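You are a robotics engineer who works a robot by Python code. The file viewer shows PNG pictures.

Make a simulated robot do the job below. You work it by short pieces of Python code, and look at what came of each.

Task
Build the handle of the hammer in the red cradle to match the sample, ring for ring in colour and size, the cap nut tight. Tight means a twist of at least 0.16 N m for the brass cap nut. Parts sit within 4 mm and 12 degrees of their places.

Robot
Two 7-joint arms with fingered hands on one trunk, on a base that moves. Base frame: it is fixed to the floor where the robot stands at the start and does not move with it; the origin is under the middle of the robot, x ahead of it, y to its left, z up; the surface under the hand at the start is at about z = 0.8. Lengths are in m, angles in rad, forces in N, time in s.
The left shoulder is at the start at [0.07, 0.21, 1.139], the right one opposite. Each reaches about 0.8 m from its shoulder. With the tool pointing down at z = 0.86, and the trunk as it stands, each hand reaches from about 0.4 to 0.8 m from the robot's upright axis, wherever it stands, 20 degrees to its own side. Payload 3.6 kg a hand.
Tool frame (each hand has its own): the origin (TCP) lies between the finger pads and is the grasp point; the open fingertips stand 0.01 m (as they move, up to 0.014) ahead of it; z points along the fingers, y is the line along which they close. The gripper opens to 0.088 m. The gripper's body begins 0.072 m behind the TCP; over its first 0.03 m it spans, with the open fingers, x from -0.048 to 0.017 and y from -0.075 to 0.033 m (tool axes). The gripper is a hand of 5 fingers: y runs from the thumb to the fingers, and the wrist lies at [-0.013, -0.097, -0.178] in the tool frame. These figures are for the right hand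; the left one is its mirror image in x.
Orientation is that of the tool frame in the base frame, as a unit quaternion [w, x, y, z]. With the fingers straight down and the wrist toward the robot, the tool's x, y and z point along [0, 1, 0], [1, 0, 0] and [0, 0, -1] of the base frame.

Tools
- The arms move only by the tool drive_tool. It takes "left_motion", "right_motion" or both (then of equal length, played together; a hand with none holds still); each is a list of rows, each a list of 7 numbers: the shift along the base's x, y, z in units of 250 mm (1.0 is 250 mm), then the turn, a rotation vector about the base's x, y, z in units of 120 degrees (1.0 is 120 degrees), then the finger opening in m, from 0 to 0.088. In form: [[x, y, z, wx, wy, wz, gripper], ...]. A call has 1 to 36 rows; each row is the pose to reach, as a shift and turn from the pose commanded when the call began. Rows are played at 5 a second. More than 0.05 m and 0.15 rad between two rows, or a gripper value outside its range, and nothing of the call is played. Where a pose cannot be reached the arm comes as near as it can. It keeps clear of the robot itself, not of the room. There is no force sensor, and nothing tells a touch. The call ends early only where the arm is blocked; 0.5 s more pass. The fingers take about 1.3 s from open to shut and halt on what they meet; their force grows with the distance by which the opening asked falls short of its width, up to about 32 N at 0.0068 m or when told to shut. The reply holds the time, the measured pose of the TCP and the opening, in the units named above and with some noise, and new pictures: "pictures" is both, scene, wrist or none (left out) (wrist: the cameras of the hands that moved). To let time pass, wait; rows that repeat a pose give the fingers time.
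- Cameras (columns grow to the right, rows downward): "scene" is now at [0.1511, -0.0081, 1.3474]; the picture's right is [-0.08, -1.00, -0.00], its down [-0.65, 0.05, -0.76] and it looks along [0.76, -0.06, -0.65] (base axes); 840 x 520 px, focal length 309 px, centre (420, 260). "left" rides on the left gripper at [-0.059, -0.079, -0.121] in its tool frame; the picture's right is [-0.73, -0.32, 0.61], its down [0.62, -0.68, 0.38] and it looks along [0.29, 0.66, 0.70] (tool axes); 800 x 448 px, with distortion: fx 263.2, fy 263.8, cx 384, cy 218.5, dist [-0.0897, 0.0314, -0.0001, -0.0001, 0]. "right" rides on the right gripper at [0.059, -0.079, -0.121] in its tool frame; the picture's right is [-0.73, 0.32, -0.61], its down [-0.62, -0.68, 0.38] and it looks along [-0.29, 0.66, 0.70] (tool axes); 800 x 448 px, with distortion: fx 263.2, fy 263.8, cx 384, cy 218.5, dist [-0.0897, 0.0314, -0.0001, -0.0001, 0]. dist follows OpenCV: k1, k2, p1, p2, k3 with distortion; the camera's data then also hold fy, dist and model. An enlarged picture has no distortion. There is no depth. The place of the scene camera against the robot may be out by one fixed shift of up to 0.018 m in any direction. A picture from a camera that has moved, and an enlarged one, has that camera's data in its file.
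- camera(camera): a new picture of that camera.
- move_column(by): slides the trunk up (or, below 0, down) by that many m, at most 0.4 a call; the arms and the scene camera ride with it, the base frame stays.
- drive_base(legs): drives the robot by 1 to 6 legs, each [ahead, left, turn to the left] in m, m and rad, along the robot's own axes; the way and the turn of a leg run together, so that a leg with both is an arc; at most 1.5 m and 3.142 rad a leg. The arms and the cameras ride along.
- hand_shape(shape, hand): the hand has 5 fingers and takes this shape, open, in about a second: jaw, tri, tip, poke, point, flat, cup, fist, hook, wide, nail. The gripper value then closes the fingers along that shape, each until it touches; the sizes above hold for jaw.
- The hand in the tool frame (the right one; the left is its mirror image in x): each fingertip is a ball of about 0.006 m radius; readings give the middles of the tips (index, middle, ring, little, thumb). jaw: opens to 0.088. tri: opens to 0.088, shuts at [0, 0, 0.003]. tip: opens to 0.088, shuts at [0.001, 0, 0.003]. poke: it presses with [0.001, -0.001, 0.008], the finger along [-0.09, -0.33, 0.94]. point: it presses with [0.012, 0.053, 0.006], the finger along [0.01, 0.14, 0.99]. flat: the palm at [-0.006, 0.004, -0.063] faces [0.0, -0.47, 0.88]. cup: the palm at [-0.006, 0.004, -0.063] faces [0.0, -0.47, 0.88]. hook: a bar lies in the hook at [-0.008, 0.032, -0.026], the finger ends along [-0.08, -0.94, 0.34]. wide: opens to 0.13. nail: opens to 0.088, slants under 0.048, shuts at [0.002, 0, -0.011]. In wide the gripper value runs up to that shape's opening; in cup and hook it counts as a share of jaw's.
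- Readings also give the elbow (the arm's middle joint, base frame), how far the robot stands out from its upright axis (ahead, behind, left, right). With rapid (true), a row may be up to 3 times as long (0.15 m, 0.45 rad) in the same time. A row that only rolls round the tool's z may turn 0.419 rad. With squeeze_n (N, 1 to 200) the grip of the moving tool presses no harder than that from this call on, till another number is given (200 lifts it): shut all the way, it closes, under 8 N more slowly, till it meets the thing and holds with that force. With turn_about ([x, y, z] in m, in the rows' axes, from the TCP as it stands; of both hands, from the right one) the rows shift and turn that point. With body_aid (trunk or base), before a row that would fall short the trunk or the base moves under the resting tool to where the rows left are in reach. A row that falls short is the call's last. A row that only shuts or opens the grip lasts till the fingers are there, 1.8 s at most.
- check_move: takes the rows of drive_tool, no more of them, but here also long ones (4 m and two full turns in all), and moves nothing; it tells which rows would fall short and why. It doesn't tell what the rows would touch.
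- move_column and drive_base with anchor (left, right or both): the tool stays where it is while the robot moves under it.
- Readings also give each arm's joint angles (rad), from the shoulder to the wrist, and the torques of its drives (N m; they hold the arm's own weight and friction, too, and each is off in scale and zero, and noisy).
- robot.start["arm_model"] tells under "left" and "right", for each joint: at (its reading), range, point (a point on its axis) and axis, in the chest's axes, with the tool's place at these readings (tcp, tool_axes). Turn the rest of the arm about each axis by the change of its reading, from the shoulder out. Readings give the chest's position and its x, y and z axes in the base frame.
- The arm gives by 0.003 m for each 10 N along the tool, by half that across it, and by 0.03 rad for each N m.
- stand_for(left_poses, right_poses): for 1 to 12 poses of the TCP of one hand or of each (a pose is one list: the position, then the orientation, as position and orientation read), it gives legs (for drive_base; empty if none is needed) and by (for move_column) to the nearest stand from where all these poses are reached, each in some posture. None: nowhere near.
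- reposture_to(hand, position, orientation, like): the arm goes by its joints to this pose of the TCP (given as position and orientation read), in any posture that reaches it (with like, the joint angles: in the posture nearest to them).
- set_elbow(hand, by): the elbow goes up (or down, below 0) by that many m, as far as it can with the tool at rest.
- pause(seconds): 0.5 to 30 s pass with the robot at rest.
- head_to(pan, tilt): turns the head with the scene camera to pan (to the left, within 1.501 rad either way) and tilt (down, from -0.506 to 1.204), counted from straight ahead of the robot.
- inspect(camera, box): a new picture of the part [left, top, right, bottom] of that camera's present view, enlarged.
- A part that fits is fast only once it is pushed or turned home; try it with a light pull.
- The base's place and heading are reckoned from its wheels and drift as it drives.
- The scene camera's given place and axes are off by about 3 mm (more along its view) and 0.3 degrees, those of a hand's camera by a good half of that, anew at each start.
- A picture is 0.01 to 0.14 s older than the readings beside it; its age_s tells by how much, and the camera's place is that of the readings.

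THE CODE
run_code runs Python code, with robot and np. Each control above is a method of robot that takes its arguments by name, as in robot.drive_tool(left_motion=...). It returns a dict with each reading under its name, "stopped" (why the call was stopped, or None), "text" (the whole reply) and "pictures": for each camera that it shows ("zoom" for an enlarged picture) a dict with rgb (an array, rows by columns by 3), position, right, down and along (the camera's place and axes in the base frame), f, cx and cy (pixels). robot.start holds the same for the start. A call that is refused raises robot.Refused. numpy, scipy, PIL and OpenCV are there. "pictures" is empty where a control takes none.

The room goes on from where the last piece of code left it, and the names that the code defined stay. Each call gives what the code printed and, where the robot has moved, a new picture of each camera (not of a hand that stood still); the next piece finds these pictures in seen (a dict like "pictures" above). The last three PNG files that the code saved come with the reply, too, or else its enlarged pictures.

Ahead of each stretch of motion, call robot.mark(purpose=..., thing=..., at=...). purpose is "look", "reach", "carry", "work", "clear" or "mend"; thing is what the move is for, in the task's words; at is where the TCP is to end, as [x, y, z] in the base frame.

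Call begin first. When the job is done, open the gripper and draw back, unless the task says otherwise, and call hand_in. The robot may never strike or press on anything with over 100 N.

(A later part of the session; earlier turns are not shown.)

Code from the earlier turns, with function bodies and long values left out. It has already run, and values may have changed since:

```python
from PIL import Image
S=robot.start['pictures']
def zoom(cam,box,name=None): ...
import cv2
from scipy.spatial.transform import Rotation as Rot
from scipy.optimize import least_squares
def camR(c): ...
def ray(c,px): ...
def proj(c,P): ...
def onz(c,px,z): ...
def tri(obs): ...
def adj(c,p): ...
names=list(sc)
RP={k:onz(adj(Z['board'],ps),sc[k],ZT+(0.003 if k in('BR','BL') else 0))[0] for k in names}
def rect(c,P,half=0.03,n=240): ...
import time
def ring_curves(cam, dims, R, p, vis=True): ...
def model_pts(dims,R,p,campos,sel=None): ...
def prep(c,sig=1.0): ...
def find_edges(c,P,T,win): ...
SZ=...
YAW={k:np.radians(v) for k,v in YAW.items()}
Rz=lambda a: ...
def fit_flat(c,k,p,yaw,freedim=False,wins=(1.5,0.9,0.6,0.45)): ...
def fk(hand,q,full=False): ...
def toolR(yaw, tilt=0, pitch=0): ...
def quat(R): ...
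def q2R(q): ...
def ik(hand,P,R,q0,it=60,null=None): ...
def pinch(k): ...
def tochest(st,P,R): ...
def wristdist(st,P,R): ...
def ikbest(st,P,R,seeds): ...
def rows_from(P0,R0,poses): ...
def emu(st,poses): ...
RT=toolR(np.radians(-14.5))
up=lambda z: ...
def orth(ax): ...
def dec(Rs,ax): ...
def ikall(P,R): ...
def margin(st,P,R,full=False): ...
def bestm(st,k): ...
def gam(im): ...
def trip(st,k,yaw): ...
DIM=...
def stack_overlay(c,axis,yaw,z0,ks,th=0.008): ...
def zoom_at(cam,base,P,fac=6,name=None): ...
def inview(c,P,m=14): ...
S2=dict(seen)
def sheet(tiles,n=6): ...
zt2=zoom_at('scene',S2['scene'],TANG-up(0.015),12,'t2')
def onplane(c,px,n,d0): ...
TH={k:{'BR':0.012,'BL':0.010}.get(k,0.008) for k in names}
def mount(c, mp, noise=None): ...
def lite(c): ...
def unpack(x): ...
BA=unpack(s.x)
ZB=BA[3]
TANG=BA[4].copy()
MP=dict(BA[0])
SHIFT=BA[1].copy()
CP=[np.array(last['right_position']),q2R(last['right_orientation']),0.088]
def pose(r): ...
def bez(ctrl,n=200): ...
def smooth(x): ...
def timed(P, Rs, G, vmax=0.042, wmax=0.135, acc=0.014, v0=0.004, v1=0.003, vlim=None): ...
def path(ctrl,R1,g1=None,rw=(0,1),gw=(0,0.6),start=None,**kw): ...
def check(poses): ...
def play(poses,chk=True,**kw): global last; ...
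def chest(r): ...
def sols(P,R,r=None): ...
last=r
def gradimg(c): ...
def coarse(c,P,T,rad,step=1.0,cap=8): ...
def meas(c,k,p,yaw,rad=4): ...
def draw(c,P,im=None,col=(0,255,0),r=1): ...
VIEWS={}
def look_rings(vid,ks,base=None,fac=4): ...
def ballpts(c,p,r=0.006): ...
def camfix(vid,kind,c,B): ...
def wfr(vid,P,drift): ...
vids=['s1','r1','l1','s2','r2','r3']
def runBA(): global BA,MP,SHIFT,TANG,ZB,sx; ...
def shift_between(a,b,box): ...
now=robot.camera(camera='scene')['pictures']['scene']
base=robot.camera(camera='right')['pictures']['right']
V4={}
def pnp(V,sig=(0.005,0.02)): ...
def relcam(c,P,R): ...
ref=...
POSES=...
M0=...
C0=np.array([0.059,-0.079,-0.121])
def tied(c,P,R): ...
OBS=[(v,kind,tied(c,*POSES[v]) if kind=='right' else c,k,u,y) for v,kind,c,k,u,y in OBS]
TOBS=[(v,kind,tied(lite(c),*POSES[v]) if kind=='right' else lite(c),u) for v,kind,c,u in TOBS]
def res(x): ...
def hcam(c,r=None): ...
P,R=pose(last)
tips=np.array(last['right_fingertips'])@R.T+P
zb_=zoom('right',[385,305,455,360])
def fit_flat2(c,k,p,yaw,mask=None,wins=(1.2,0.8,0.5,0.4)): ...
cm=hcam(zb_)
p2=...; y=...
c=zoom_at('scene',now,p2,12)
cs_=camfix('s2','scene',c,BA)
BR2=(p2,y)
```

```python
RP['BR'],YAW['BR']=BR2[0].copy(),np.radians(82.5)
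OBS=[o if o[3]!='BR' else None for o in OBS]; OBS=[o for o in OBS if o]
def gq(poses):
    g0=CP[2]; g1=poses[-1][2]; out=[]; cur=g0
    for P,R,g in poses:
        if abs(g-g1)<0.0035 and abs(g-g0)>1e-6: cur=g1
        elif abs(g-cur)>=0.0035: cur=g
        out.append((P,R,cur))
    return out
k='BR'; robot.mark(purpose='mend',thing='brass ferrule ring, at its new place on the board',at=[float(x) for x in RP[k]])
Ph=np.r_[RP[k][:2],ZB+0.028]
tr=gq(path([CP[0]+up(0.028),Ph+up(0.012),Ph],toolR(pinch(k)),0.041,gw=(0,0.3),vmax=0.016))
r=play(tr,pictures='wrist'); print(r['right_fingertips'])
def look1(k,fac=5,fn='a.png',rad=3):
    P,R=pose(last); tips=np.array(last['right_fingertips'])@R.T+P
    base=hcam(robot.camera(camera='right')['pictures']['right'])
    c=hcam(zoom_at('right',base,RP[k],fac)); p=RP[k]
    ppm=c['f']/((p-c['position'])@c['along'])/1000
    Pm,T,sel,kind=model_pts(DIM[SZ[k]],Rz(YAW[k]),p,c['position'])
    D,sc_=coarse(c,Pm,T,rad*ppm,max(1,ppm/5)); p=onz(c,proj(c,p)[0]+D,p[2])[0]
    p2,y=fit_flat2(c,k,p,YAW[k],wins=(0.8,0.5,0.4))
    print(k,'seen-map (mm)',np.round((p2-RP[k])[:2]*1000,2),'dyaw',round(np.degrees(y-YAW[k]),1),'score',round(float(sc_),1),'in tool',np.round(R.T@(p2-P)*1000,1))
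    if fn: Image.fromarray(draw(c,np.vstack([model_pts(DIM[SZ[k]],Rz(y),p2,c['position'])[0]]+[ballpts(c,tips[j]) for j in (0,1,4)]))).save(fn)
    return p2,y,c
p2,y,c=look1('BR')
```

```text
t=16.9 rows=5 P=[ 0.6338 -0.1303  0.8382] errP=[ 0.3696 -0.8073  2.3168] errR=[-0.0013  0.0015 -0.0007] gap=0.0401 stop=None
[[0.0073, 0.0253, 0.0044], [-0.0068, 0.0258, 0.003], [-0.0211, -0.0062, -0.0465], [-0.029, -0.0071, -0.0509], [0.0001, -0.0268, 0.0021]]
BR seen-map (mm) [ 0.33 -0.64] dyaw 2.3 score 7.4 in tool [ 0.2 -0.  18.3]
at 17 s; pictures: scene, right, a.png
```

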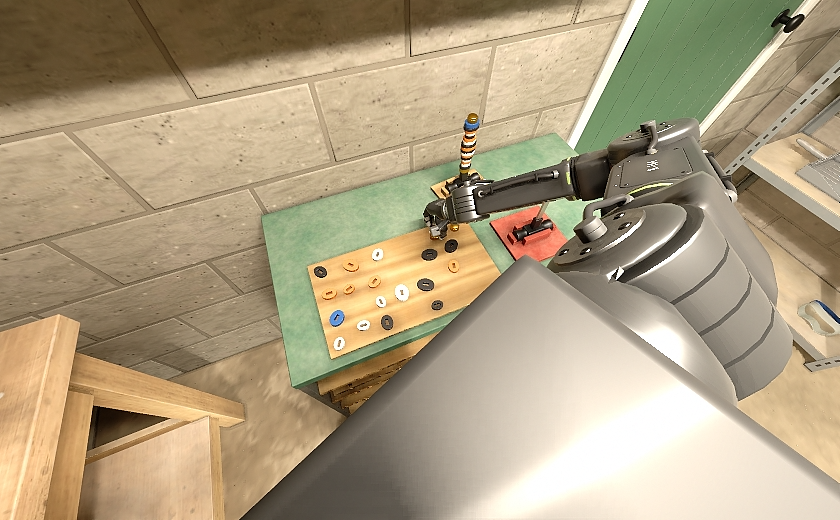

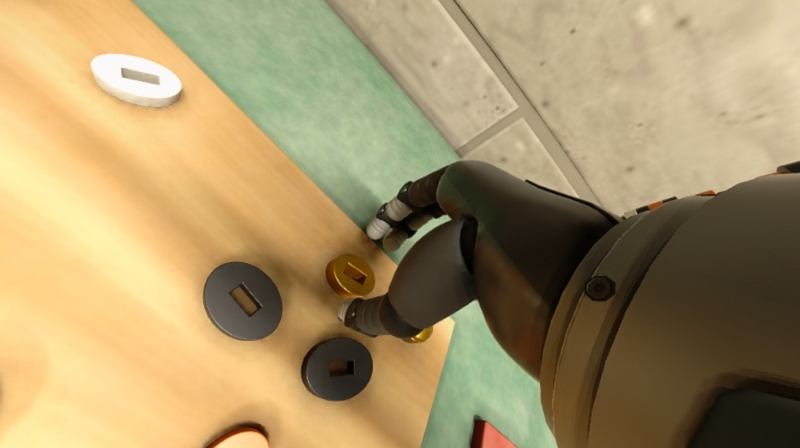

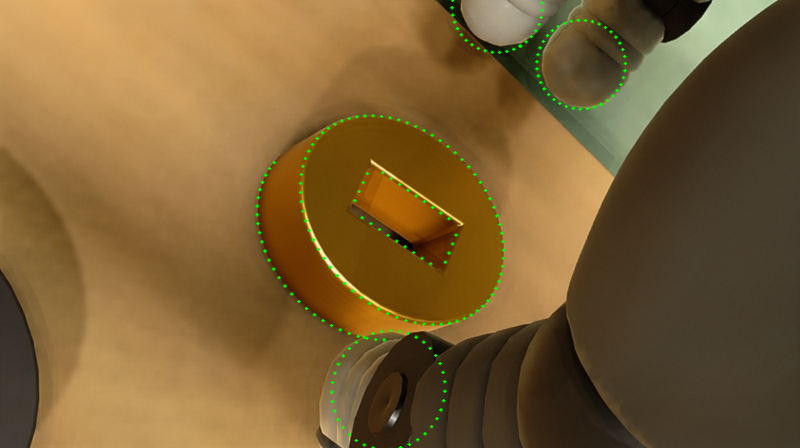

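```python
RP['BR'],YAW['BR']=p2.copy(),y
k='BR'; robot.mark(purpose='reach',thing='brass ferrule ring',at=[float(x) for x in RP[k]])
Pg=np.r_[RP[k][:2],ZB+0.012]
tr=path([Pg],toolR(pinch(k)),vmax=0.005,v0=0.003,v1=0.001,acc=0.003)
r=play(tr,pictures='wrist'); print(r['right_fingertips'],r['chest position'],r['right_joint torques'])
p2,y,c=look1('BR')
```

```text
t=18.1 rows=4 P=[ 0.633  -0.1303  0.8228] errP=[-0.7602 -0.1655  2.9168] errR=[-0.0015 -0.0013 -0.0006] gap=0.0401 stop=None
[[0.0073, 0.0253, 0.0044], [-0.0068, 0.0258, 0.003], [-0.0211, -0.0062, -0.0465], [-0.029, -0.0071, -0.0509], [0.0001, -0.0268, 0.0021]] [0.1484, 0.2469, 1.2977] [7.76, 9.36, 4.04, 1.24, -0.25, 0.4, -0.01]
BR seen-map (mm) [ 0.04 -0.05] dyaw -0.6 score 7.6 in tool [0.2 0.8 2.9]
at 18 s; pictures: scene, right, a.png
```

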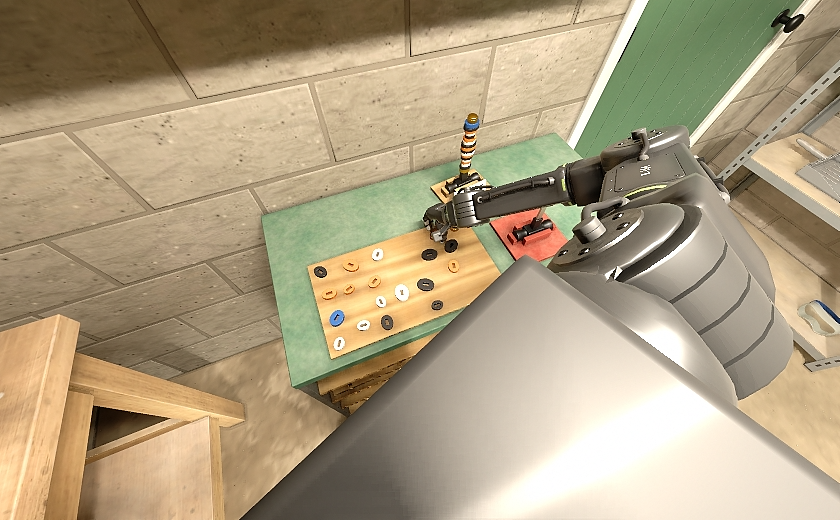

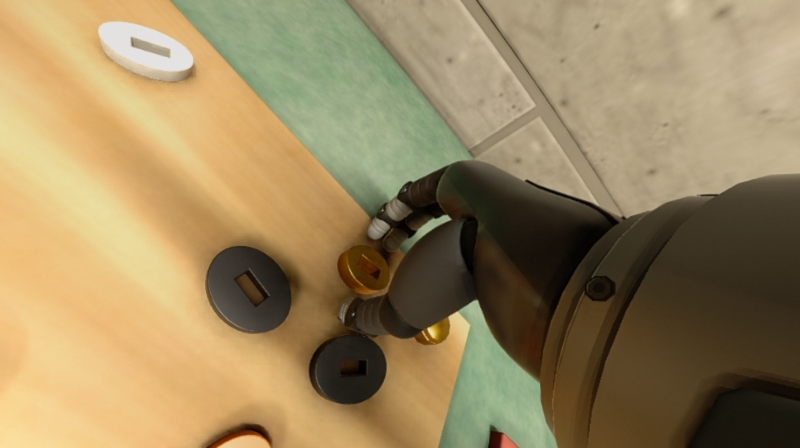

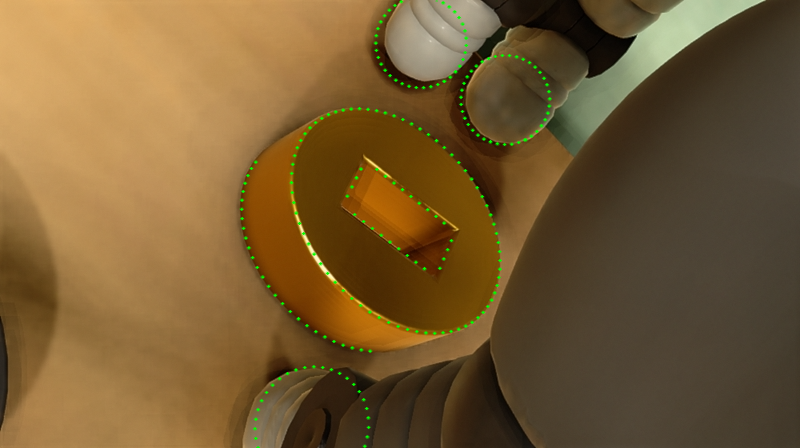

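```python
P,R=pose(last)
Pc=CP[0]+np.array([0.0005,0,0.8187-P[2]])
tr=[((CP[0]+Pc)/2,CP[1],CP[2]),(Pc,CP[1],CP[2]),(Pc,CP[1],0.0)]
r=play(tr,squeeze_n=10,pictures='wrist'); print(r['right_fingertips'],r['chest position'],r['right_joint torques'],r['right_joint angles'])
p2,y,c=look1('BR')
```

```text
t=19.6 rows=3 P=[ 0.6348 -0.1302  0.8192] errP=[ 0.5398 -0.0655  3.4168] errR=[-0.0003 -0.0057 -0.0006] gap=0.0237 stop=None
[[0.0068, 0.0203, 0.0033], [-0.0066, 0.0162, 0.0033], [-0.0211, -0.0062, -0.0465], [-0.029, -0.0071, -0.0509], [0.0001, -0.0191, 0.0032]] [0.1484, 0.2472, 1.2978] [5.06, 9.35, 2.29, 1.63, 0.02, 0.23, -0.06] [0.454, 1.236, -1.203, 1.597, 0.3, -0.501, 1.326]
BR seen-map (mm) [ 0.48 -0.47] dyaw -0.7 score 6.2 in tool [-0.5 -0.5 -0.7]
at 20 s; pictures: scene, right, a.png
```

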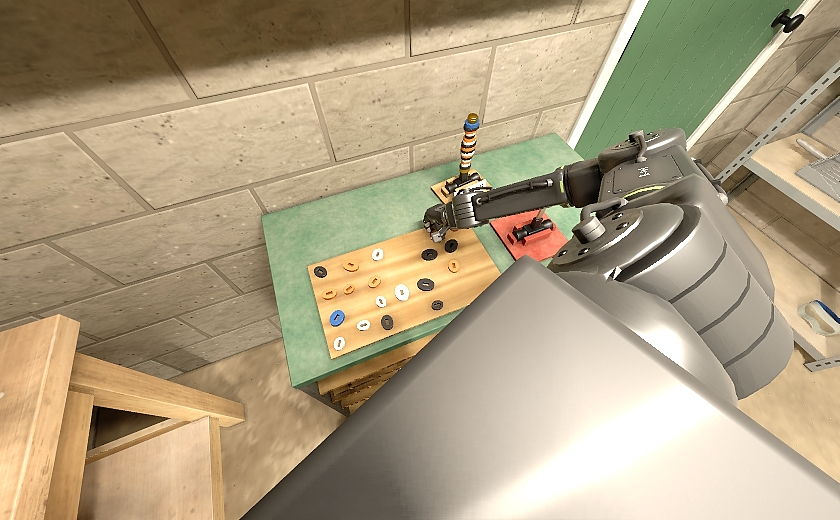

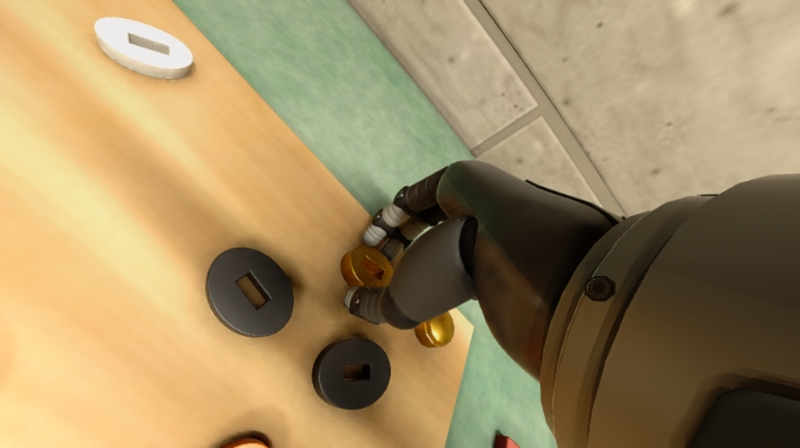

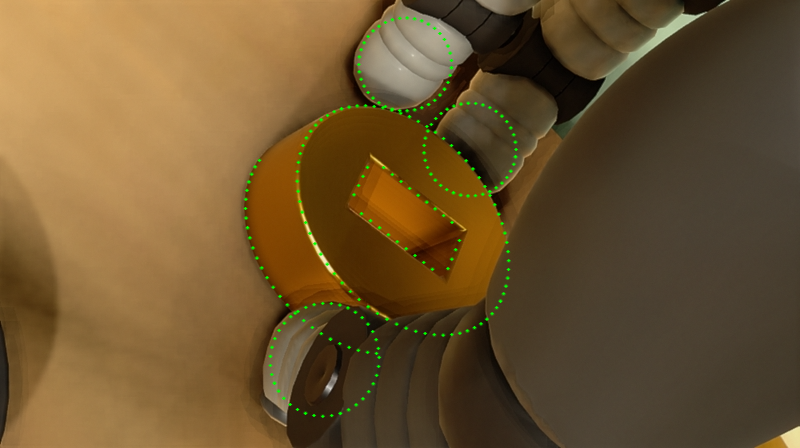

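```python
robot.mark(purpose='carry',thing='brass ferrule ring',at=[float(x) for x in TANG])
P0=CP[0].copy()
tr=[(P0+up(z),CP[1],0.0) for z in (0.0012,0.002,0.0025,0.006,0.014,0.026,0.036)]
r=play(tr,pictures='wrist'); print(r['right_fingertips'],r['chest position'],r['right_joint torques'],r['right_joint angles'])
P,R=pose(last); base=hcam(r['pictures']['right']); c=hcam(zoom_at('right',base,P,6)); Image.fromarray(c['rgb']).save('a.png')
```

```text
t=21.6 rows=7 P=[ 0.6343 -0.1319  0.8519] errP=[ 0.0398 -1.7655  0.1168] errR=[-0.0028  0.0001 -0.0048] gap=0.0187 stop=None
[[0.0072, 0.0137, 0.0034], [-0.0072, 0.0137, 0.003], [-0.0214, -0.0055, -0.054], [-0.0315, -0.0052, -0.0595], [-0.0002, -0.0172, 0.0024]] [0.1484, 0.2468, 1.2977] [8.81, 10.4, 4.07, 1.84, -0.18, 0.43, -0.05] [0.49, 1.316, -1.199, 1.702, 0.387, -0.548, 1.274]
at 22 s; pictures: scene, right, a.png
```

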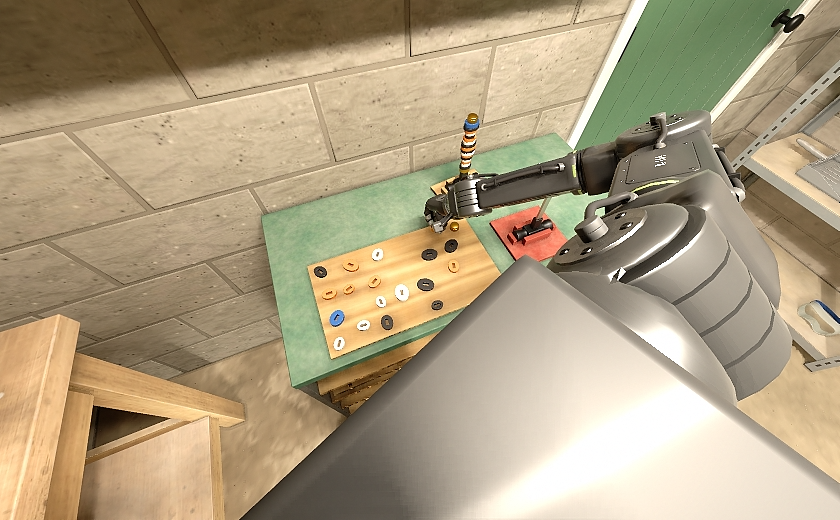

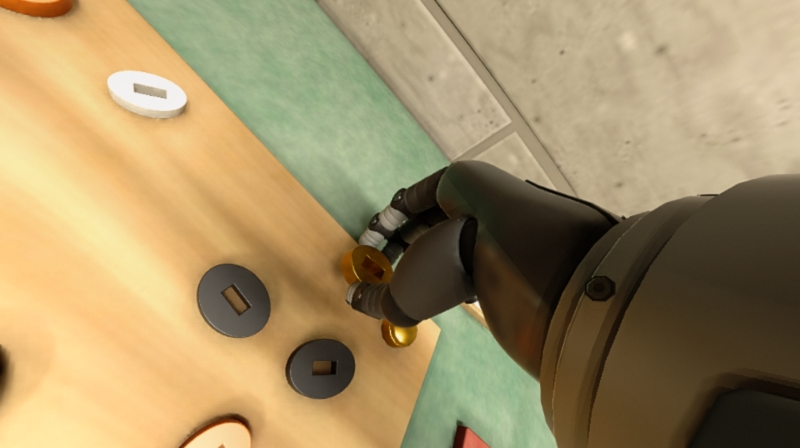

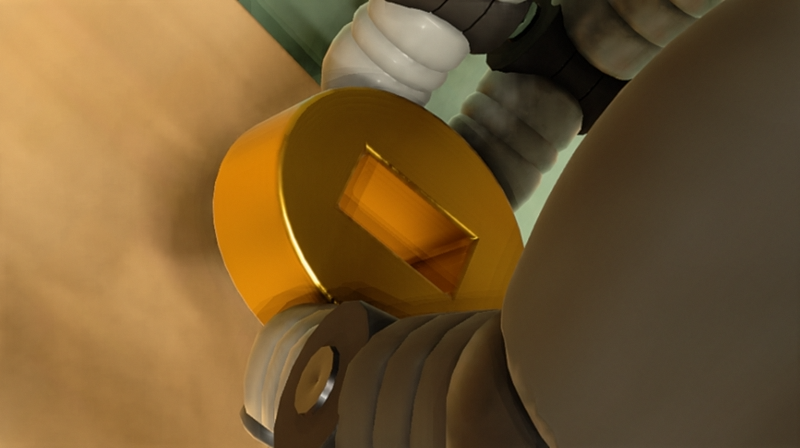

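```python
print({a:c[a] for a in('f','cx','cy')})
TPOLY=np.array([(232,460),(238,350),(265,305),(328,290),(367,292),(402,306),(492,299),(512,240),(555,160),(645,55),(715,-10),(900,-10),(900,460)],float)
TPOLYn=(TPOLY-[c['cx'],c['cy']])/c['f']; THY0=-0.0172
def thumbmask(c,u,thy):
    poly=TPOLYn*c['f']+[c['cx'],c['cy']]
    P,R=pose(last); d=proj(c,P+R@np.array([0,thy,0.003]))[0]-proj(c,P+R@np.array([0,THY0,0.003]))[0]
    w=np.array([1,1,1,1,1,0.9,0.7,0.5,0.4,0.3,0.2,0,1])[:,None]
    poly=(poly+d*w).astype(np.float32)
    return np.array([cv2.pointPolygonTest(poly,(float(x),float(y)),True)<-3 for x,y in u]).astype(float)
SLOT=[0.0080,0.0040]
def fit6(c,k,Rr,p,wins=(2.0,1.5,1.0,0.7,0.5,0.4),maskf=None,prior=(0.004,0.3)):
    dims=np.array(DIM[SZ[k]]); dims[3:]=SLOT; x=np.zeros(6); ppm=c['f']/((p-c['position'])@c['along'])/1000
    RR=lambda y:Rot.from_rotvec(y[3:]).as_matrix()@Rr
    for w in wins:
        P,T,sel,kind=model_pts(dims,RR(x),p+x[:3],c['position'])
        e,n,st=find_edges(c,P,T,max(2,w*ppm)); wt=np.sqrt(np.clip(st/20,0,1))*np.where(kind==3,0.8,1)
        if maskf: wt=wt*maskf(proj(c,P))
        f=lambda y:np.r_[((proj(c,model_pts(dims,RR(y),p+y[:3],c['position'],sel)[0])-e)*n).sum(1)*wt/ppm,0.15*y[:3]/prior[0],0.15*y[3:]/prior[1]]
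        s=least_squares(f,x,loss='soft_l1',f_scale=0.12,x_scale=[1e-3]*3+[0.05]*3); x=s.x
    P=model_pts(dims,RR(x),p+x[:3],c['position'])[0]
    return RR(x),p+x[:3],np.median(np.abs(s.fun[:-6][wt>0.3])),P[wt>0] if len(P)==len(wt) else P
RING_IN_TOOL=np.diag([1.,-1,-1])
P,R=pose(last)
Rr,p,e,Pm=fit6(c,'BR',R@RING_IN_TOOL,P+R@np.array([0,-0.001,-0.001]),maskf=lambda u:thumbmask(c,u,-0.0172))
print('in tool',R.T@(p-P)*1000,'rot (deg, tool axes)',np.degrees(Rot.from_matrix(R.T@Rr@RING_IN_TOOL).as_rotvec()),e)
Image.fromarray(draw(c,Pm)).resize((1200,672)).save('a.png')
```

```text
{'f': 1544.6, 'cx': 469.1, 'cy': -67.5}
in tool [-0.3414 -0.6014 -1.6072] rot (deg, tool axes) [ 1.4926  2.5919 -0.6241] 0.04872788731862668
at 22 s; pictures: a.png
```

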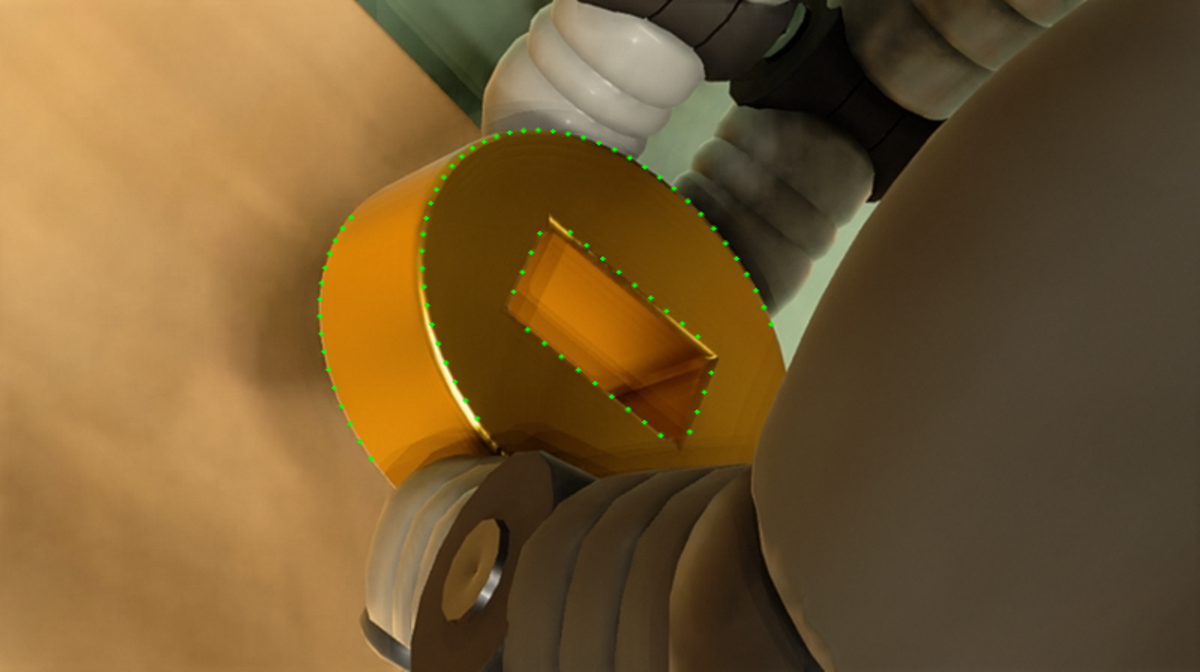

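```python
INH=(R.T@Rr,R.T@(p-P))
TYAW=np.radians(75.5)
def tool_for(ringP,ringR,inh):
    Rt=ringR@inh[0].T; return ringP-Rt@inh[1],Rt
def ringR_at(yaw): return Rz(yaw)
def carry_path(Pt,Rt):
    P0=CP[0]; d=Pt-P0; d[2]=0; L=np.linalg.norm(d)
    c1=P0+up(0.13); c2=P0+d*0.45; c2[2]=Pt[2]+0.03; c2[0]=max(c2[0],0.54); c3=Pt+up(0.022)-d/L*0.03
    return path([c1,c2,c3,Pt],Rt,rw=(0.03,0.85))
def clearance(tr):
    return [(round(float(np.linalg.norm((p-TANG)[:2])),3),round(float(p[2]-TANG[2]),3)) for p,_,_ in tr if np.linalg.norm((p-TANG)[:2])<0.12]
Pt,Rt=tool_for(TANG+up(0.025+TH['BR']),Rz(TYAW),INH)
print(Pt,np.degrees(Rot.from_matrix(Rt@RT.T).as_rotvec()))
tr=carry_path(Pt,Rt); print(len(tr),clearance(tr),check(tr))
r=play(tr,pictures='both'); print(r['right_joint angles'],r['right_elbow'],r['right_joint torques'],r['chest position'])
P,R=pose(last); base=hcam(r['pictures']['right']); zt5=zoom_at('right',base,TANG-up(0.012),6,'a')
zs5=zoom_at('scene',camfix('s5','scene',r['pictures']['scene'],BA),TANG+up(0.01),10,'b')
```

```text
[ 0.4848 -0.3387  1.0705] [-2.8831 -0.7961 -0.6241]
12 [(0.107, 0.033), (0.068, 0.045), (0.031, 0.046), (0.009, 0.04), (0.001, 0.035)] (True, 'every row is in reach')
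t=24.5 rows=12 P=[ 0.4849 -0.3398  1.07  ] errP=[ 0.0806 -1.067  -0.4808] errR=[ 0.0025 -0.0029 -0.0013] gap=0.0185 stop=None
[0.67, 2.208, -1.41, 1.899, 1.843, -0.197, 0.045] [0.1745, -0.2254, 1.429] [-0.23, 10.89, 3.91, -2.58, -0.04, 0.87, 0.0] [0.1471, 0.2468, 1.2987]
at 25 s; pictures: scene, right, a.png, b.png
```

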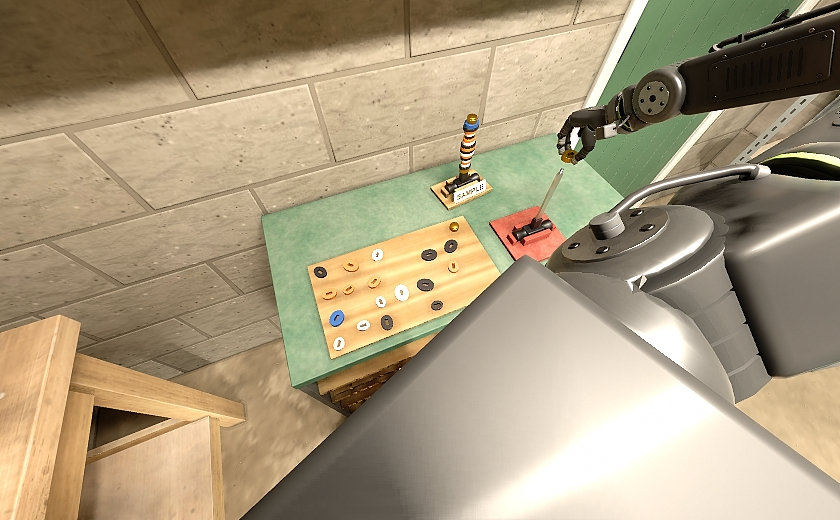

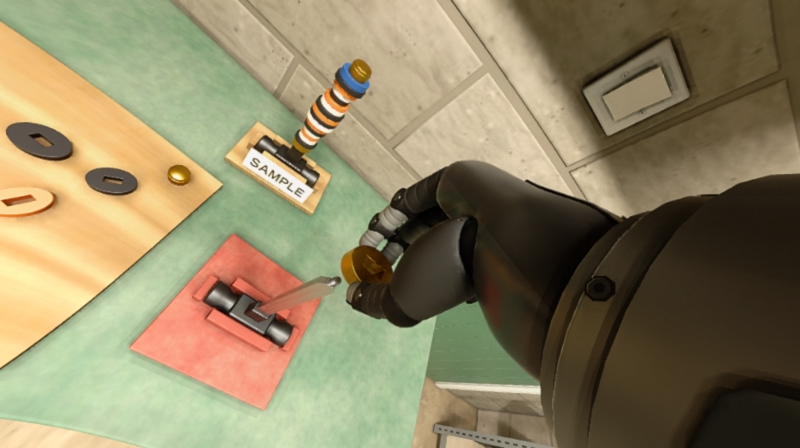

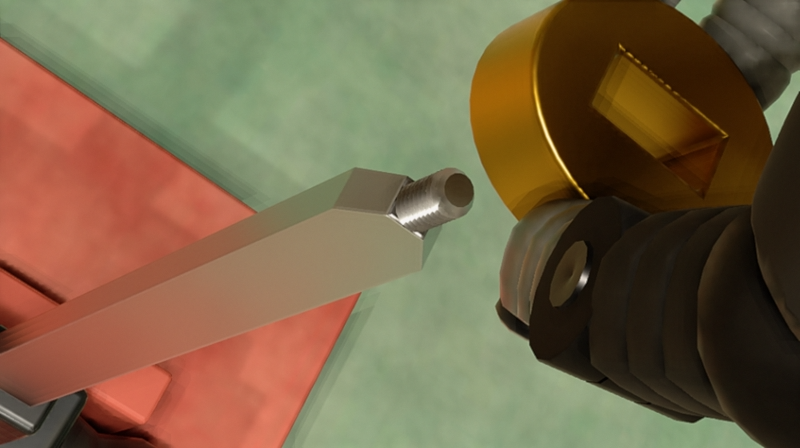

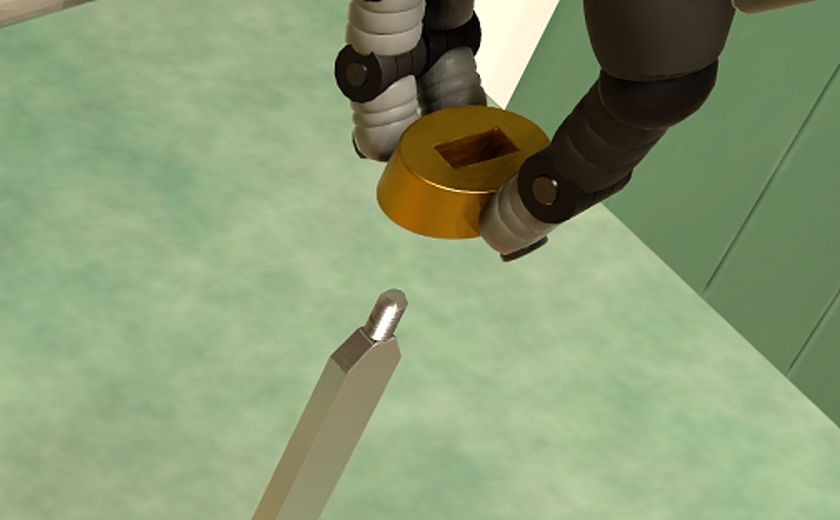

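```python
TD=np.array([0.0068,0.0029,0.010,0.0063,0.0028,0.0027,0.0018,0.0012])  # half width, half thickness, stud length, taper height, top half width, stud r, tip r, chamfer height
def seg(a,b,n):
    a=np.array(a,float);b=np.array(b,float); t=np.linspace(0.15,0.85,n)[:,None]; return a+(b-a)*t,np.tile((b-a)/np.linalg.norm(b-a),(n,1))
def tang_pts(td,yaw,p,campos,L=0.06):
    w,t,ls,ht,wt,rs,rt,hc=td; R=Rz(yaw); cl=R.T@(campos-p); z1=-ls; z2=-ls-ht
    # camera is on the +x side and the +y side (toward the robot)
    S_=[seg((w,t,z2),(w,t,-L),14),seg((w,-t,z2),(w,-t,-L),14),seg((-w,t,z2),(-w,t,-L),14),
        seg((w,t,z2),(wt,t,z1),5),seg((w,-t,z2),(wt,-t,z1),5),seg((-w,t,z2),(-wt,t,z1),5),seg((w,t,z2),(w,-t,z2),5),seg((wt,t,z1),(wt,-t,z1),3),seg((wt,t,z1),(-wt,t,z1),3)]
    a=np.arctan2(cl[1],cl[0])
    for s_ in(1,-1):
        d=np.array([np.cos(a+s_*np.pi/2),np.sin(a+s_*np.pi/2),0])*rs; S_.append(seg(d+[0,0,-hc],d+[0,0,-ls*0.7],6))
    th=np.linspace(0,2*np.pi,20,endpoint=False); S_.append((np.c_[rt*np.cos(th),rt*np.sin(th),0*th],np.c_[-np.sin(th),np.cos(th),0*th]))
    return np.vstack([s_[0] for s_ in S_])@R.T+p,np.vstack([s_[1] for s_ in S_])@R.T
def scam(c): return camfix('s2','scene',c,BA) if False else mount(c,MP['scene'],np.r_[Rz(0.11)@SHIFT,0,0,0])
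def fit_tang(cams,p,yaw,td,freedim=False,wins=(0.9,0.6,0.4,0.3),masks=None,L=0.06,rad=3):
    # each view gets its own place of the tang (along its ray held by the prior)
    ps_=[]
    for c in cams:
        ppm=c['f']/((p-c['position'])@c['along'])/1000
        P,T=tang_pts(td,yaw,p,c['position'],L); D,_=coarse(c,P,T,rad*ppm,max(1,ppm/5))
        d=ray(c,proj(c,p)[0]+D)[0]; ps_.append(c['position']+d*((p-c['position'])@d))
    x=np.r_[yaw,td,np.ravel(ps_)]; x0=x.copy()
    for w in wins:
        E=[]
        for i,c in enumerate(cams):
            ppm=c['f']/((p-c['position'])@c['along'])/1000
            P,T=tang_pts(x[1:9],x[0],x[9+3*i:12+3*i],c['position'],L); e,n,st=find_edges(c,P,T,max(2,w*ppm)); u=proj(c,P)
            wt=np.sqrt(np.clip(st/15,0,1))*((u>3).all(1)&(u<np.array(c['rgb'].shape[1::-1])-3).all(1))
            if masks and masks[i]: wt=wt*masks[i](u)
            E.append((e,n,wt,ppm))
        def f(y):
            o=[((proj(c,tang_pts(y[1:9],y[0],y[9+3*i:12+3*i],c['position'],L)[0])-E[i][0])*E[i][1]).sum(1)*E[i][2]/E[i][3] for i,c in enumerate(cams)]
            return np.r_[np.concatenate(o),(y[1:9]-td)*(50 if freedim else 1e5),(y[0]-yaw)*(1 if freedim else 30),[((y[9+3*i:12+3*i]-p)@c['along'])*1e3 for i,c in enumerate(cams)]]
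        s=least_squares(f,x,loss='soft_l1',f_scale=0.1,x_scale=1e-3); x=s.x
    return x[0],x[1:9],x[9:].reshape(-1,3),np.median(np.abs(s.fun))
cH=hcam(zt5); cS5=scam(zs5); cS2=scam(zt2)
yw,td,pp,e=fit_tang([cH,cS5,cS2],TANG,TYAW,TD,True)
print(np.degrees(yw),td*1000,(pp-TANG)*1000,e)
imH=draw(cH,tang_pts(td,yw,pp[0],cH['position'])[0]); imS=draw(cS5,tang_pts(td,yw,pp[1],cS5['position'])[0],r=0.7)
cR_=hcam(zoom_at('right',base,P,6))
Rr,p,e,Pm=fit6(cR_,'BR',R@INH[0],P+R@INH[1],maskf=lambda u:thumbmask(cR_,u,last['right_fingertips'][4][1]))
print('in tool',R.T@(p-P)*1000,'rot',np.degrees(Rot.from_matrix(R.T@Rr@RING_IN_TOOL).as_rotvec()),e)
dS=pp[1]-pp[0]
imH=draw(cH,Pm,imH); imS=draw(cS5,model_pts(DIM['BR'][:3]+SLOT,Rr,p+dS,cS5['position'])[0],imS,r=0.7)
Image.fromarray(imH).resize((1200,672)).save('a.png'); Image.fromarray(imS[60:420,260:620]).resize((1000,1000),Image.LANCZOS).save('b.png')
print('ring top - stud top (mm)',(p-pp[0])*1000, 'ring rot vs tang',np.degrees(Rot.from_matrix(Rr@Rz(yw).T).as_rotvec()))
```

```text
75.5858265144762 [7.0393 2.861  9.3626 7.0757 2.4947 2.9407 1.9829 1.2   ] [[ 0.4789  0.4023  0.1569]
 [ 0.2487  0.0815  0.0908]
 [ 0.1573 -0.2085  0.1589]] 0.009497033767812657
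in tool [-0.4338 -0.4438 -1.2672] rot [2.0755 1.6011 0.7284] 0.044279686637084155
ring top - stud top (mm) [-0.2697 -1.6191 36.0289] ring rot vs tang [-0.6513  0.6184 -1.54  ]
at 25 s; pictures: a.png, b.png
```

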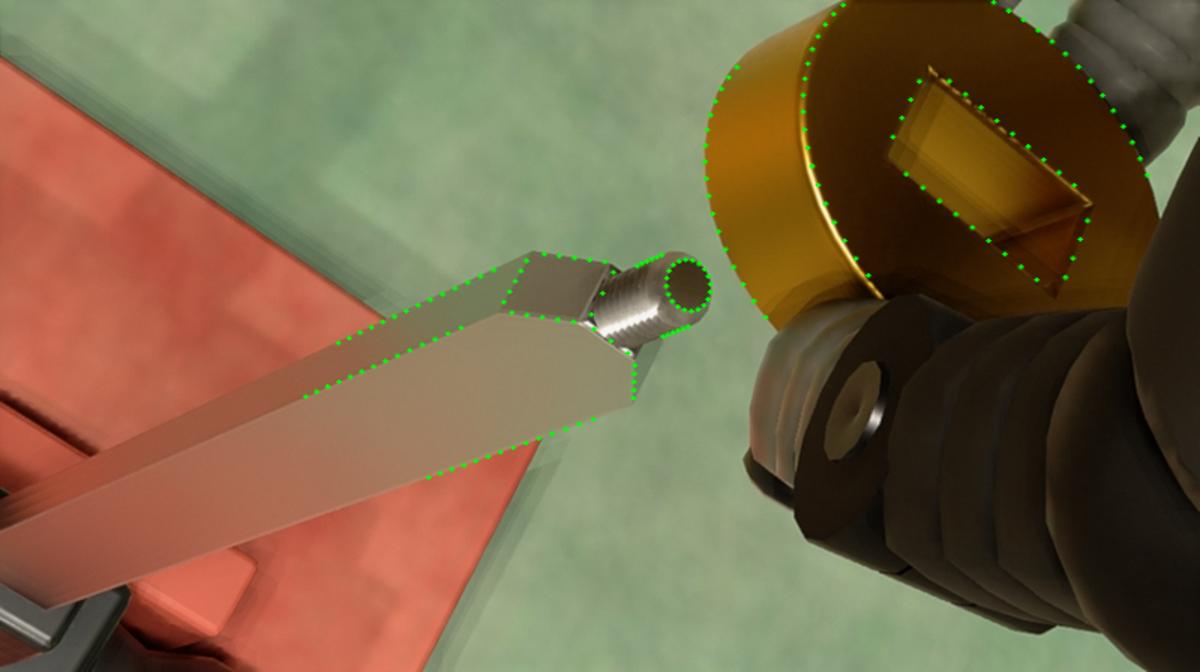

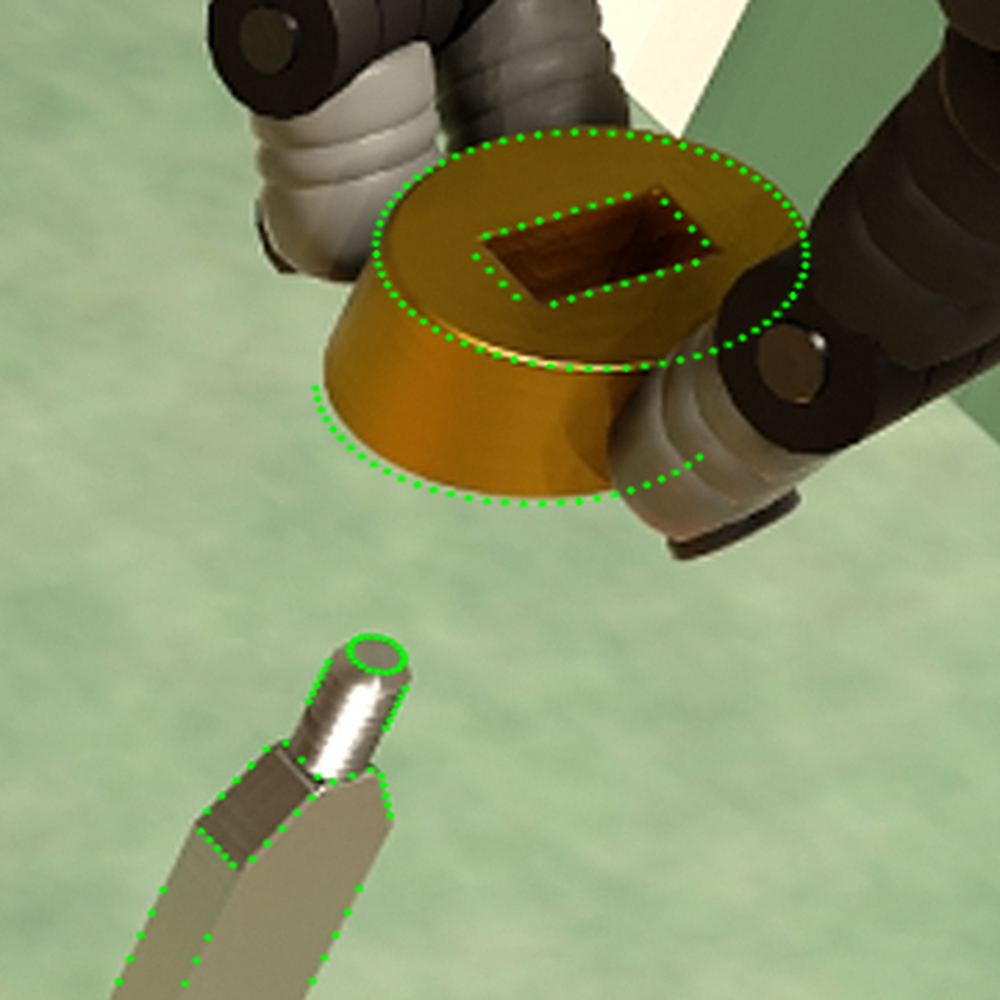

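```python
TD=td.copy(); TYAW=yw
def fit_shift(c,P,T,wins=(0.8,0.5,0.4),wmask=None,rad=2.5):
    p=P.mean(0); ppm=c['f']/((p-c['position'])@c['along'])/1000
    m=np.ones(len(P)) if wmask is None else wmask
    D,sc_=coarse(c,P[m>0],T[m>0],rad*ppm,max(0.5,ppm/6)); B=np.array([c['right'],c['down']]).T; x=D/ppm/1000
    for w in wins:
        e,n,st=find_edges(c,P+B@x,T,max(2,w*ppm)); wt=np.sqrt(np.clip(st/20,0,1))*m
        s=least_squares(lambda y:((proj(c,P+B@y)-e)*n).sum(1)*wt/ppm,x,loss='soft_l1',f_scale=0.12,x_scale=1e-3); x=s.x
    return B@x,np.median(np.abs(s.fun[wt>0.3]))
def occl(c,P,balls):
    # 1 where the point is not behind one of the balls
    d=P-c['position']; L=np.linalg.norm(d,axis=1); d=d/L[:,None]; m=np.ones(len(P))
    for b,rr_ in balls:
        v=b-c['position']; t=d@v; m*=~((np.linalg.norm(v-d*t[:,None],axis=1)<rr_)&(t<L+0.002))
    return m
def thumb_balls():
    P,R=pose(last); t=np.array(last['right_fingertips'][4]); 
    return [(P+R@(t+np.array([0,-0.0075,-0.0095])*i*0.6),0.0088+0.0004*i) for i in range(7)]
def ring_hides(c,k,Rr,p,Pts):
    a,b,h=DIM[SZ[k]][:3]; t=np.linspace(0,2*np.pi,40); E=np.c_[(a+.0007)*np.cos(t),(b+.0007)*np.sin(t),0*t]
    hull=cv2.convexHull(proj(c,np.vstack([E,E-[0,0,h]])@Rr.T+p).astype(np.float32))
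    return np.array([cv2.pointPolygonTest(hull,(float(x),float(y)),False)<0 for x,y in Pts]).astype(float)
def inhand(k,inh=None,c=None):
    P,R=pose(last); thy=last['right_fingertips'][4][1]
    if c is None:
        base=hcam(robot.camera(camera='right')['pictures']['right']); c=hcam(zoom_at('right',base,P-up(0.006),5))
    if inh is None:
        inh=(RING_IN_TOOL,np.array([0,-0.001,0.0105-TH[k]+0.0005]))
    Rr,p=R@inh[0],P+R@inh[1]; mk=lambda u:thumbmask(c,u,thy)
    Pm,T,sel,kind=model_pts(DIM[SZ[k]][:3]+SLOT,Rr,p,c['position']); m=mk(proj(c,Pm))>0
    ppm=c['f']/((p-c['position'])@c['along'])/1000
    D,_=coarse(c,Pm[m],T[m],3*ppm,ppm/5); p=p+np.array([c['right'],c['down']]).T@D/ppm/1000
    Rr,p,e,Pm=fit6(c,k,Rr,p,maskf=mk)
    return Rr,p,e,Pm,c
def relpose(k,inh=None,fn='a.png'):
    P,R=pose(last); thy=last['right_fingertips'][4][1]
    Rr,p,e,Pm,cH=inhand(k,inh)
    cS=scam(zoom_at('scene',scam(robot.camera(camera='scene')['pictures']['scene']),TANG+up(0.002),10))
    out=[]
    for c in (cH,cS):
        Pt_,Tt=tang_pts(TD,TYAW,TANG,c['position'],TLEN); u=proj(c,Pt_)
        m=ring_hides(c,k,Rr,p,u)*((u>3).all(1)&(u<np.array(c['rgb'].shape[1::-1])-3).all(1))
        m=m*(thumbmask(c,u,thy) if c is cH else occl(c,Pt_,thumb_balls()))
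        d,et=fit_shift(c,Pt_,Tt,wmask=m); out.append((TANG+d,et,(Pt_+d)[m>0]))
    (tH,eH,ptH),(tS,eS,ptS)=out
    Ps,Ts,sel,kind=model_pts(DIM[SZ[k]][:3]+SLOT,Rr,p+tS-tH,cS['position']); m=occl(cS,Ps,thumb_balls())
    d,eS2=fit_shift(cS,Ps,Ts,wmask=m); pS=p+tS-tH+d
    # depths of ring and tang along the hand camera's rays, from the scene view
    dr=(p-cH['position'])/np.linalg.norm(p-cH['position']); dt=(tH-cH['position'])/np.linalg.norm(tH-cH['position'])
    ppm=cS['f']/((p-cS['position'])@cS['along'])/1000; obs=proj(cS,pS)[0]-proj(cS,tS)[0]
    f=lambda y:np.r_[(proj(cS,p+dr*y[0])[0]-proj(cS,tH+dt*y[1])[0]-obs)/ppm/0.12,y[0]/0.0012,y[1]/0.0006]
    s=least_squares(f,[0,0],x_scale=1e-3); p2=p+dr*s.x[0]; t2=tH+dt*s.x[1]
    rel=Rz(TYAW).T@(p2-t2); rot=np.degrees(Rot.from_matrix(Rz(TYAW).T@Rr).as_rotvec())
    print(f"{k}: ring-stud (along,across,up) {np.round(rel*1000,2)} hand-only {np.round(Rz(TYAW).T@(p-tH)*1000,2)} rot {np.round(rot,1)} depth fix {np.round(s.x*1000,2)} res {np.round(s.fun[:2]*0.12,2)} fit {e:.2f} {eH:.2f} {eS:.2f} {eS2:.2f} tang-map {np.round((t2-TANG)*1000,2)}")
    if fn:
        a=draw(cH,np.vstack([Pm,ptH])); b=draw(cS,np.vstack([(Ps+d)[m>0],ptS]),r=0.6)[110:410,270:570]
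        Image.fromarray(np.hstack([a[:,150:700],cv2.resize(b,(448,448),interpolation=cv2.INTER_CUBIC)])).save(fn)
    return Rr,p2,t2
TLEN=0.06
Rr,p,t2=relpose('BR',INH,'a.png')
def aim(Rr,p,t2,hgt):
    # commanded pose that brings the ring's top centre to hgt over the stud, square to the tang
    dR=Rz(TYAW)@Rr.T; P,R=pose(last)
    Pn=t2+up(hgt)+dR@(P-p)
    return CP[0]+(Pn-P),dR@CP[1]
Pn,Rn=aim(Rr,p,t2,TH['BR']+0.004)
tr=path([Pn+up(0.008),Pn],Rn,vmax=0.008,acc=0.004,v0=0.003,v1=0.001)
P,R=pose(last); INH=(R.T@Rr,R.T@(p-P))
r=play(tr)
Rr,p,t2=relpose('BR',INH,'b.png')
```

```text
BR: ring-stud (along,across,up) [-0.93  0.77 37.33] hand-only [-1.6  -0.08 36.06] rot [ 0.4  0.8 -1.6] depth fix [-1.39  0.28] res [-0.08 -0.04] fit 0.04 0.03 0.00 0.09 tang-map [ 0.6   0.24 -0.06]
t=25.9 rows=4 P=[ 0.4868 -0.3394  1.0505] errP=[ 0.9649 -1.435   1.3388] errR=[ 0.0011  0.0054 -0.0039] gap=0.0185 stop=None
BR: ring-stud (along,across,up) [ 0.42 -0.79 15.81] hand-only [ 0.21 -1.07 15.41] rot [ 0.5  0.4 -0.7] depth fix [-0.46  0.07] res [-0.04 -0.04] fit 0.05 0.06 0.04 0.09 tang-map [ 0.99 -0.78  1.3 ]
at 26 s; pictures: scene, right, a.png, b.png
```

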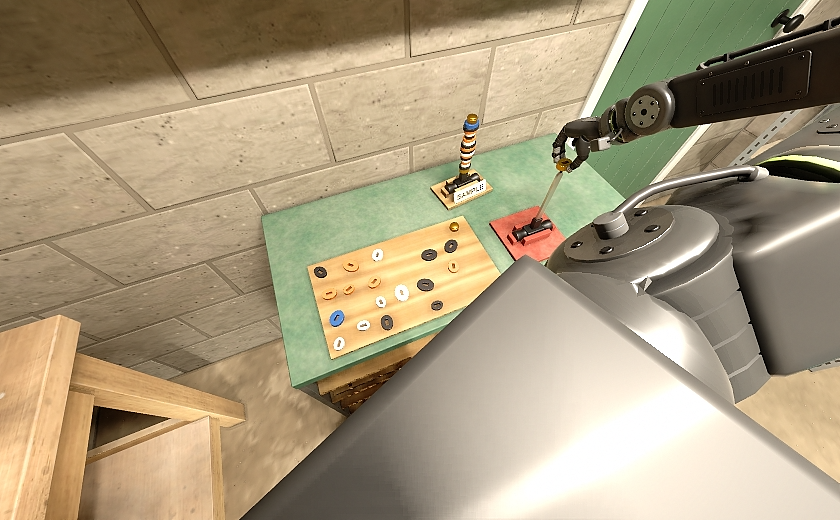

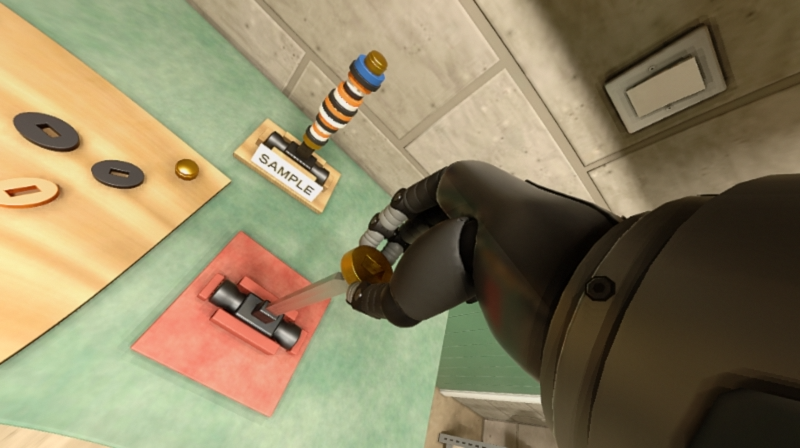

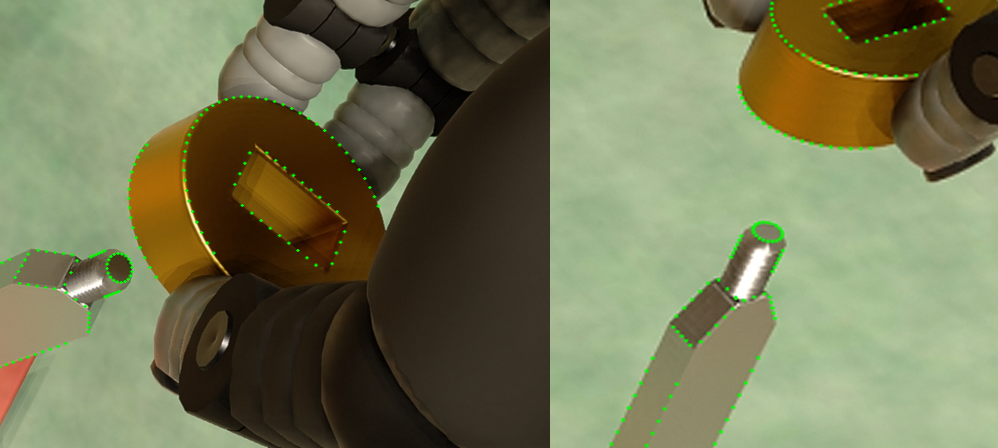

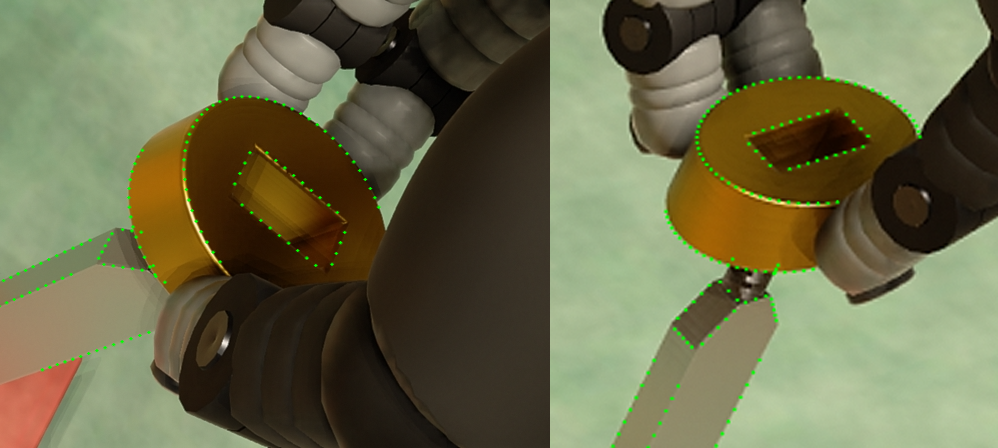

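```python
def insert_rows(k,Rr,p,t2,depth):
    h0=(p-t2)[2]; hs=[TH[k]+0.002]
    for st_ in [0.003,0.003,0.004,0.004,0.005,0.005,0.006,0.006,0.006]:
        if hs[-1]-st_>-depth+0.002: hs.append(hs[-1]-st_)
    hs.append(-depth)
    if h0<hs[0]+0.0005: hs[0]=max(h0-0.001,TH[k]+0.001)
    return [aim(Rr,p,t2,h)+(0.0,) for h in hs]
tr=insert_rows('BR',Rr,p,t2,0.020)
P,R=pose(last); INH=(R.T@Rr,R.T@(p-P))
r=play(tr); print(r['right_joint torques'],r['right_fingertips'])
Rr,p,e,Pm,cH=inhand('BR',INH); P,R=pose(last)
print('in hand shift',(R.T@(p-P)-INH[1])*1000,np.degrees(Rot.from_matrix(R.T@Rr@INH[0].T).as_rotvec()))
cS=scam(zoom_at('scene',scam(robot.camera(camera='scene')['pictures']['scene']),TANG-up(0.01),10))
Image.fromarray(np.hstack([draw(cH,Pm)[:,150:700],cS['rgb'][36:484,200:640]])).save('a.png')
```

```text
t=28.7 rows=9 P=[ 0.4861 -0.3381  1.0137] errP=[1.1205 0.0554 0.3406] errR=[-0.002   0.0036 -0.0026] gap=0.0175 stop=None
[0.31, 10.86, 3.46, -1.07, 0.09, 0.63, 0.0] [[0.0074, 0.0142, 0.0033], [-0.007, 0.0128, 0.0023], [-0.0207, -0.0042, -0.0554], [-0.0309, -0.0044, -0.0604], [0.0011, -0.0164, 0.0031]]
in hand shift [ 0.3018 -0.4188 -0.3917] [ 0.5518 -1.6109  1.7224]
at 29 s; pictures: scene, right, a.png
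```

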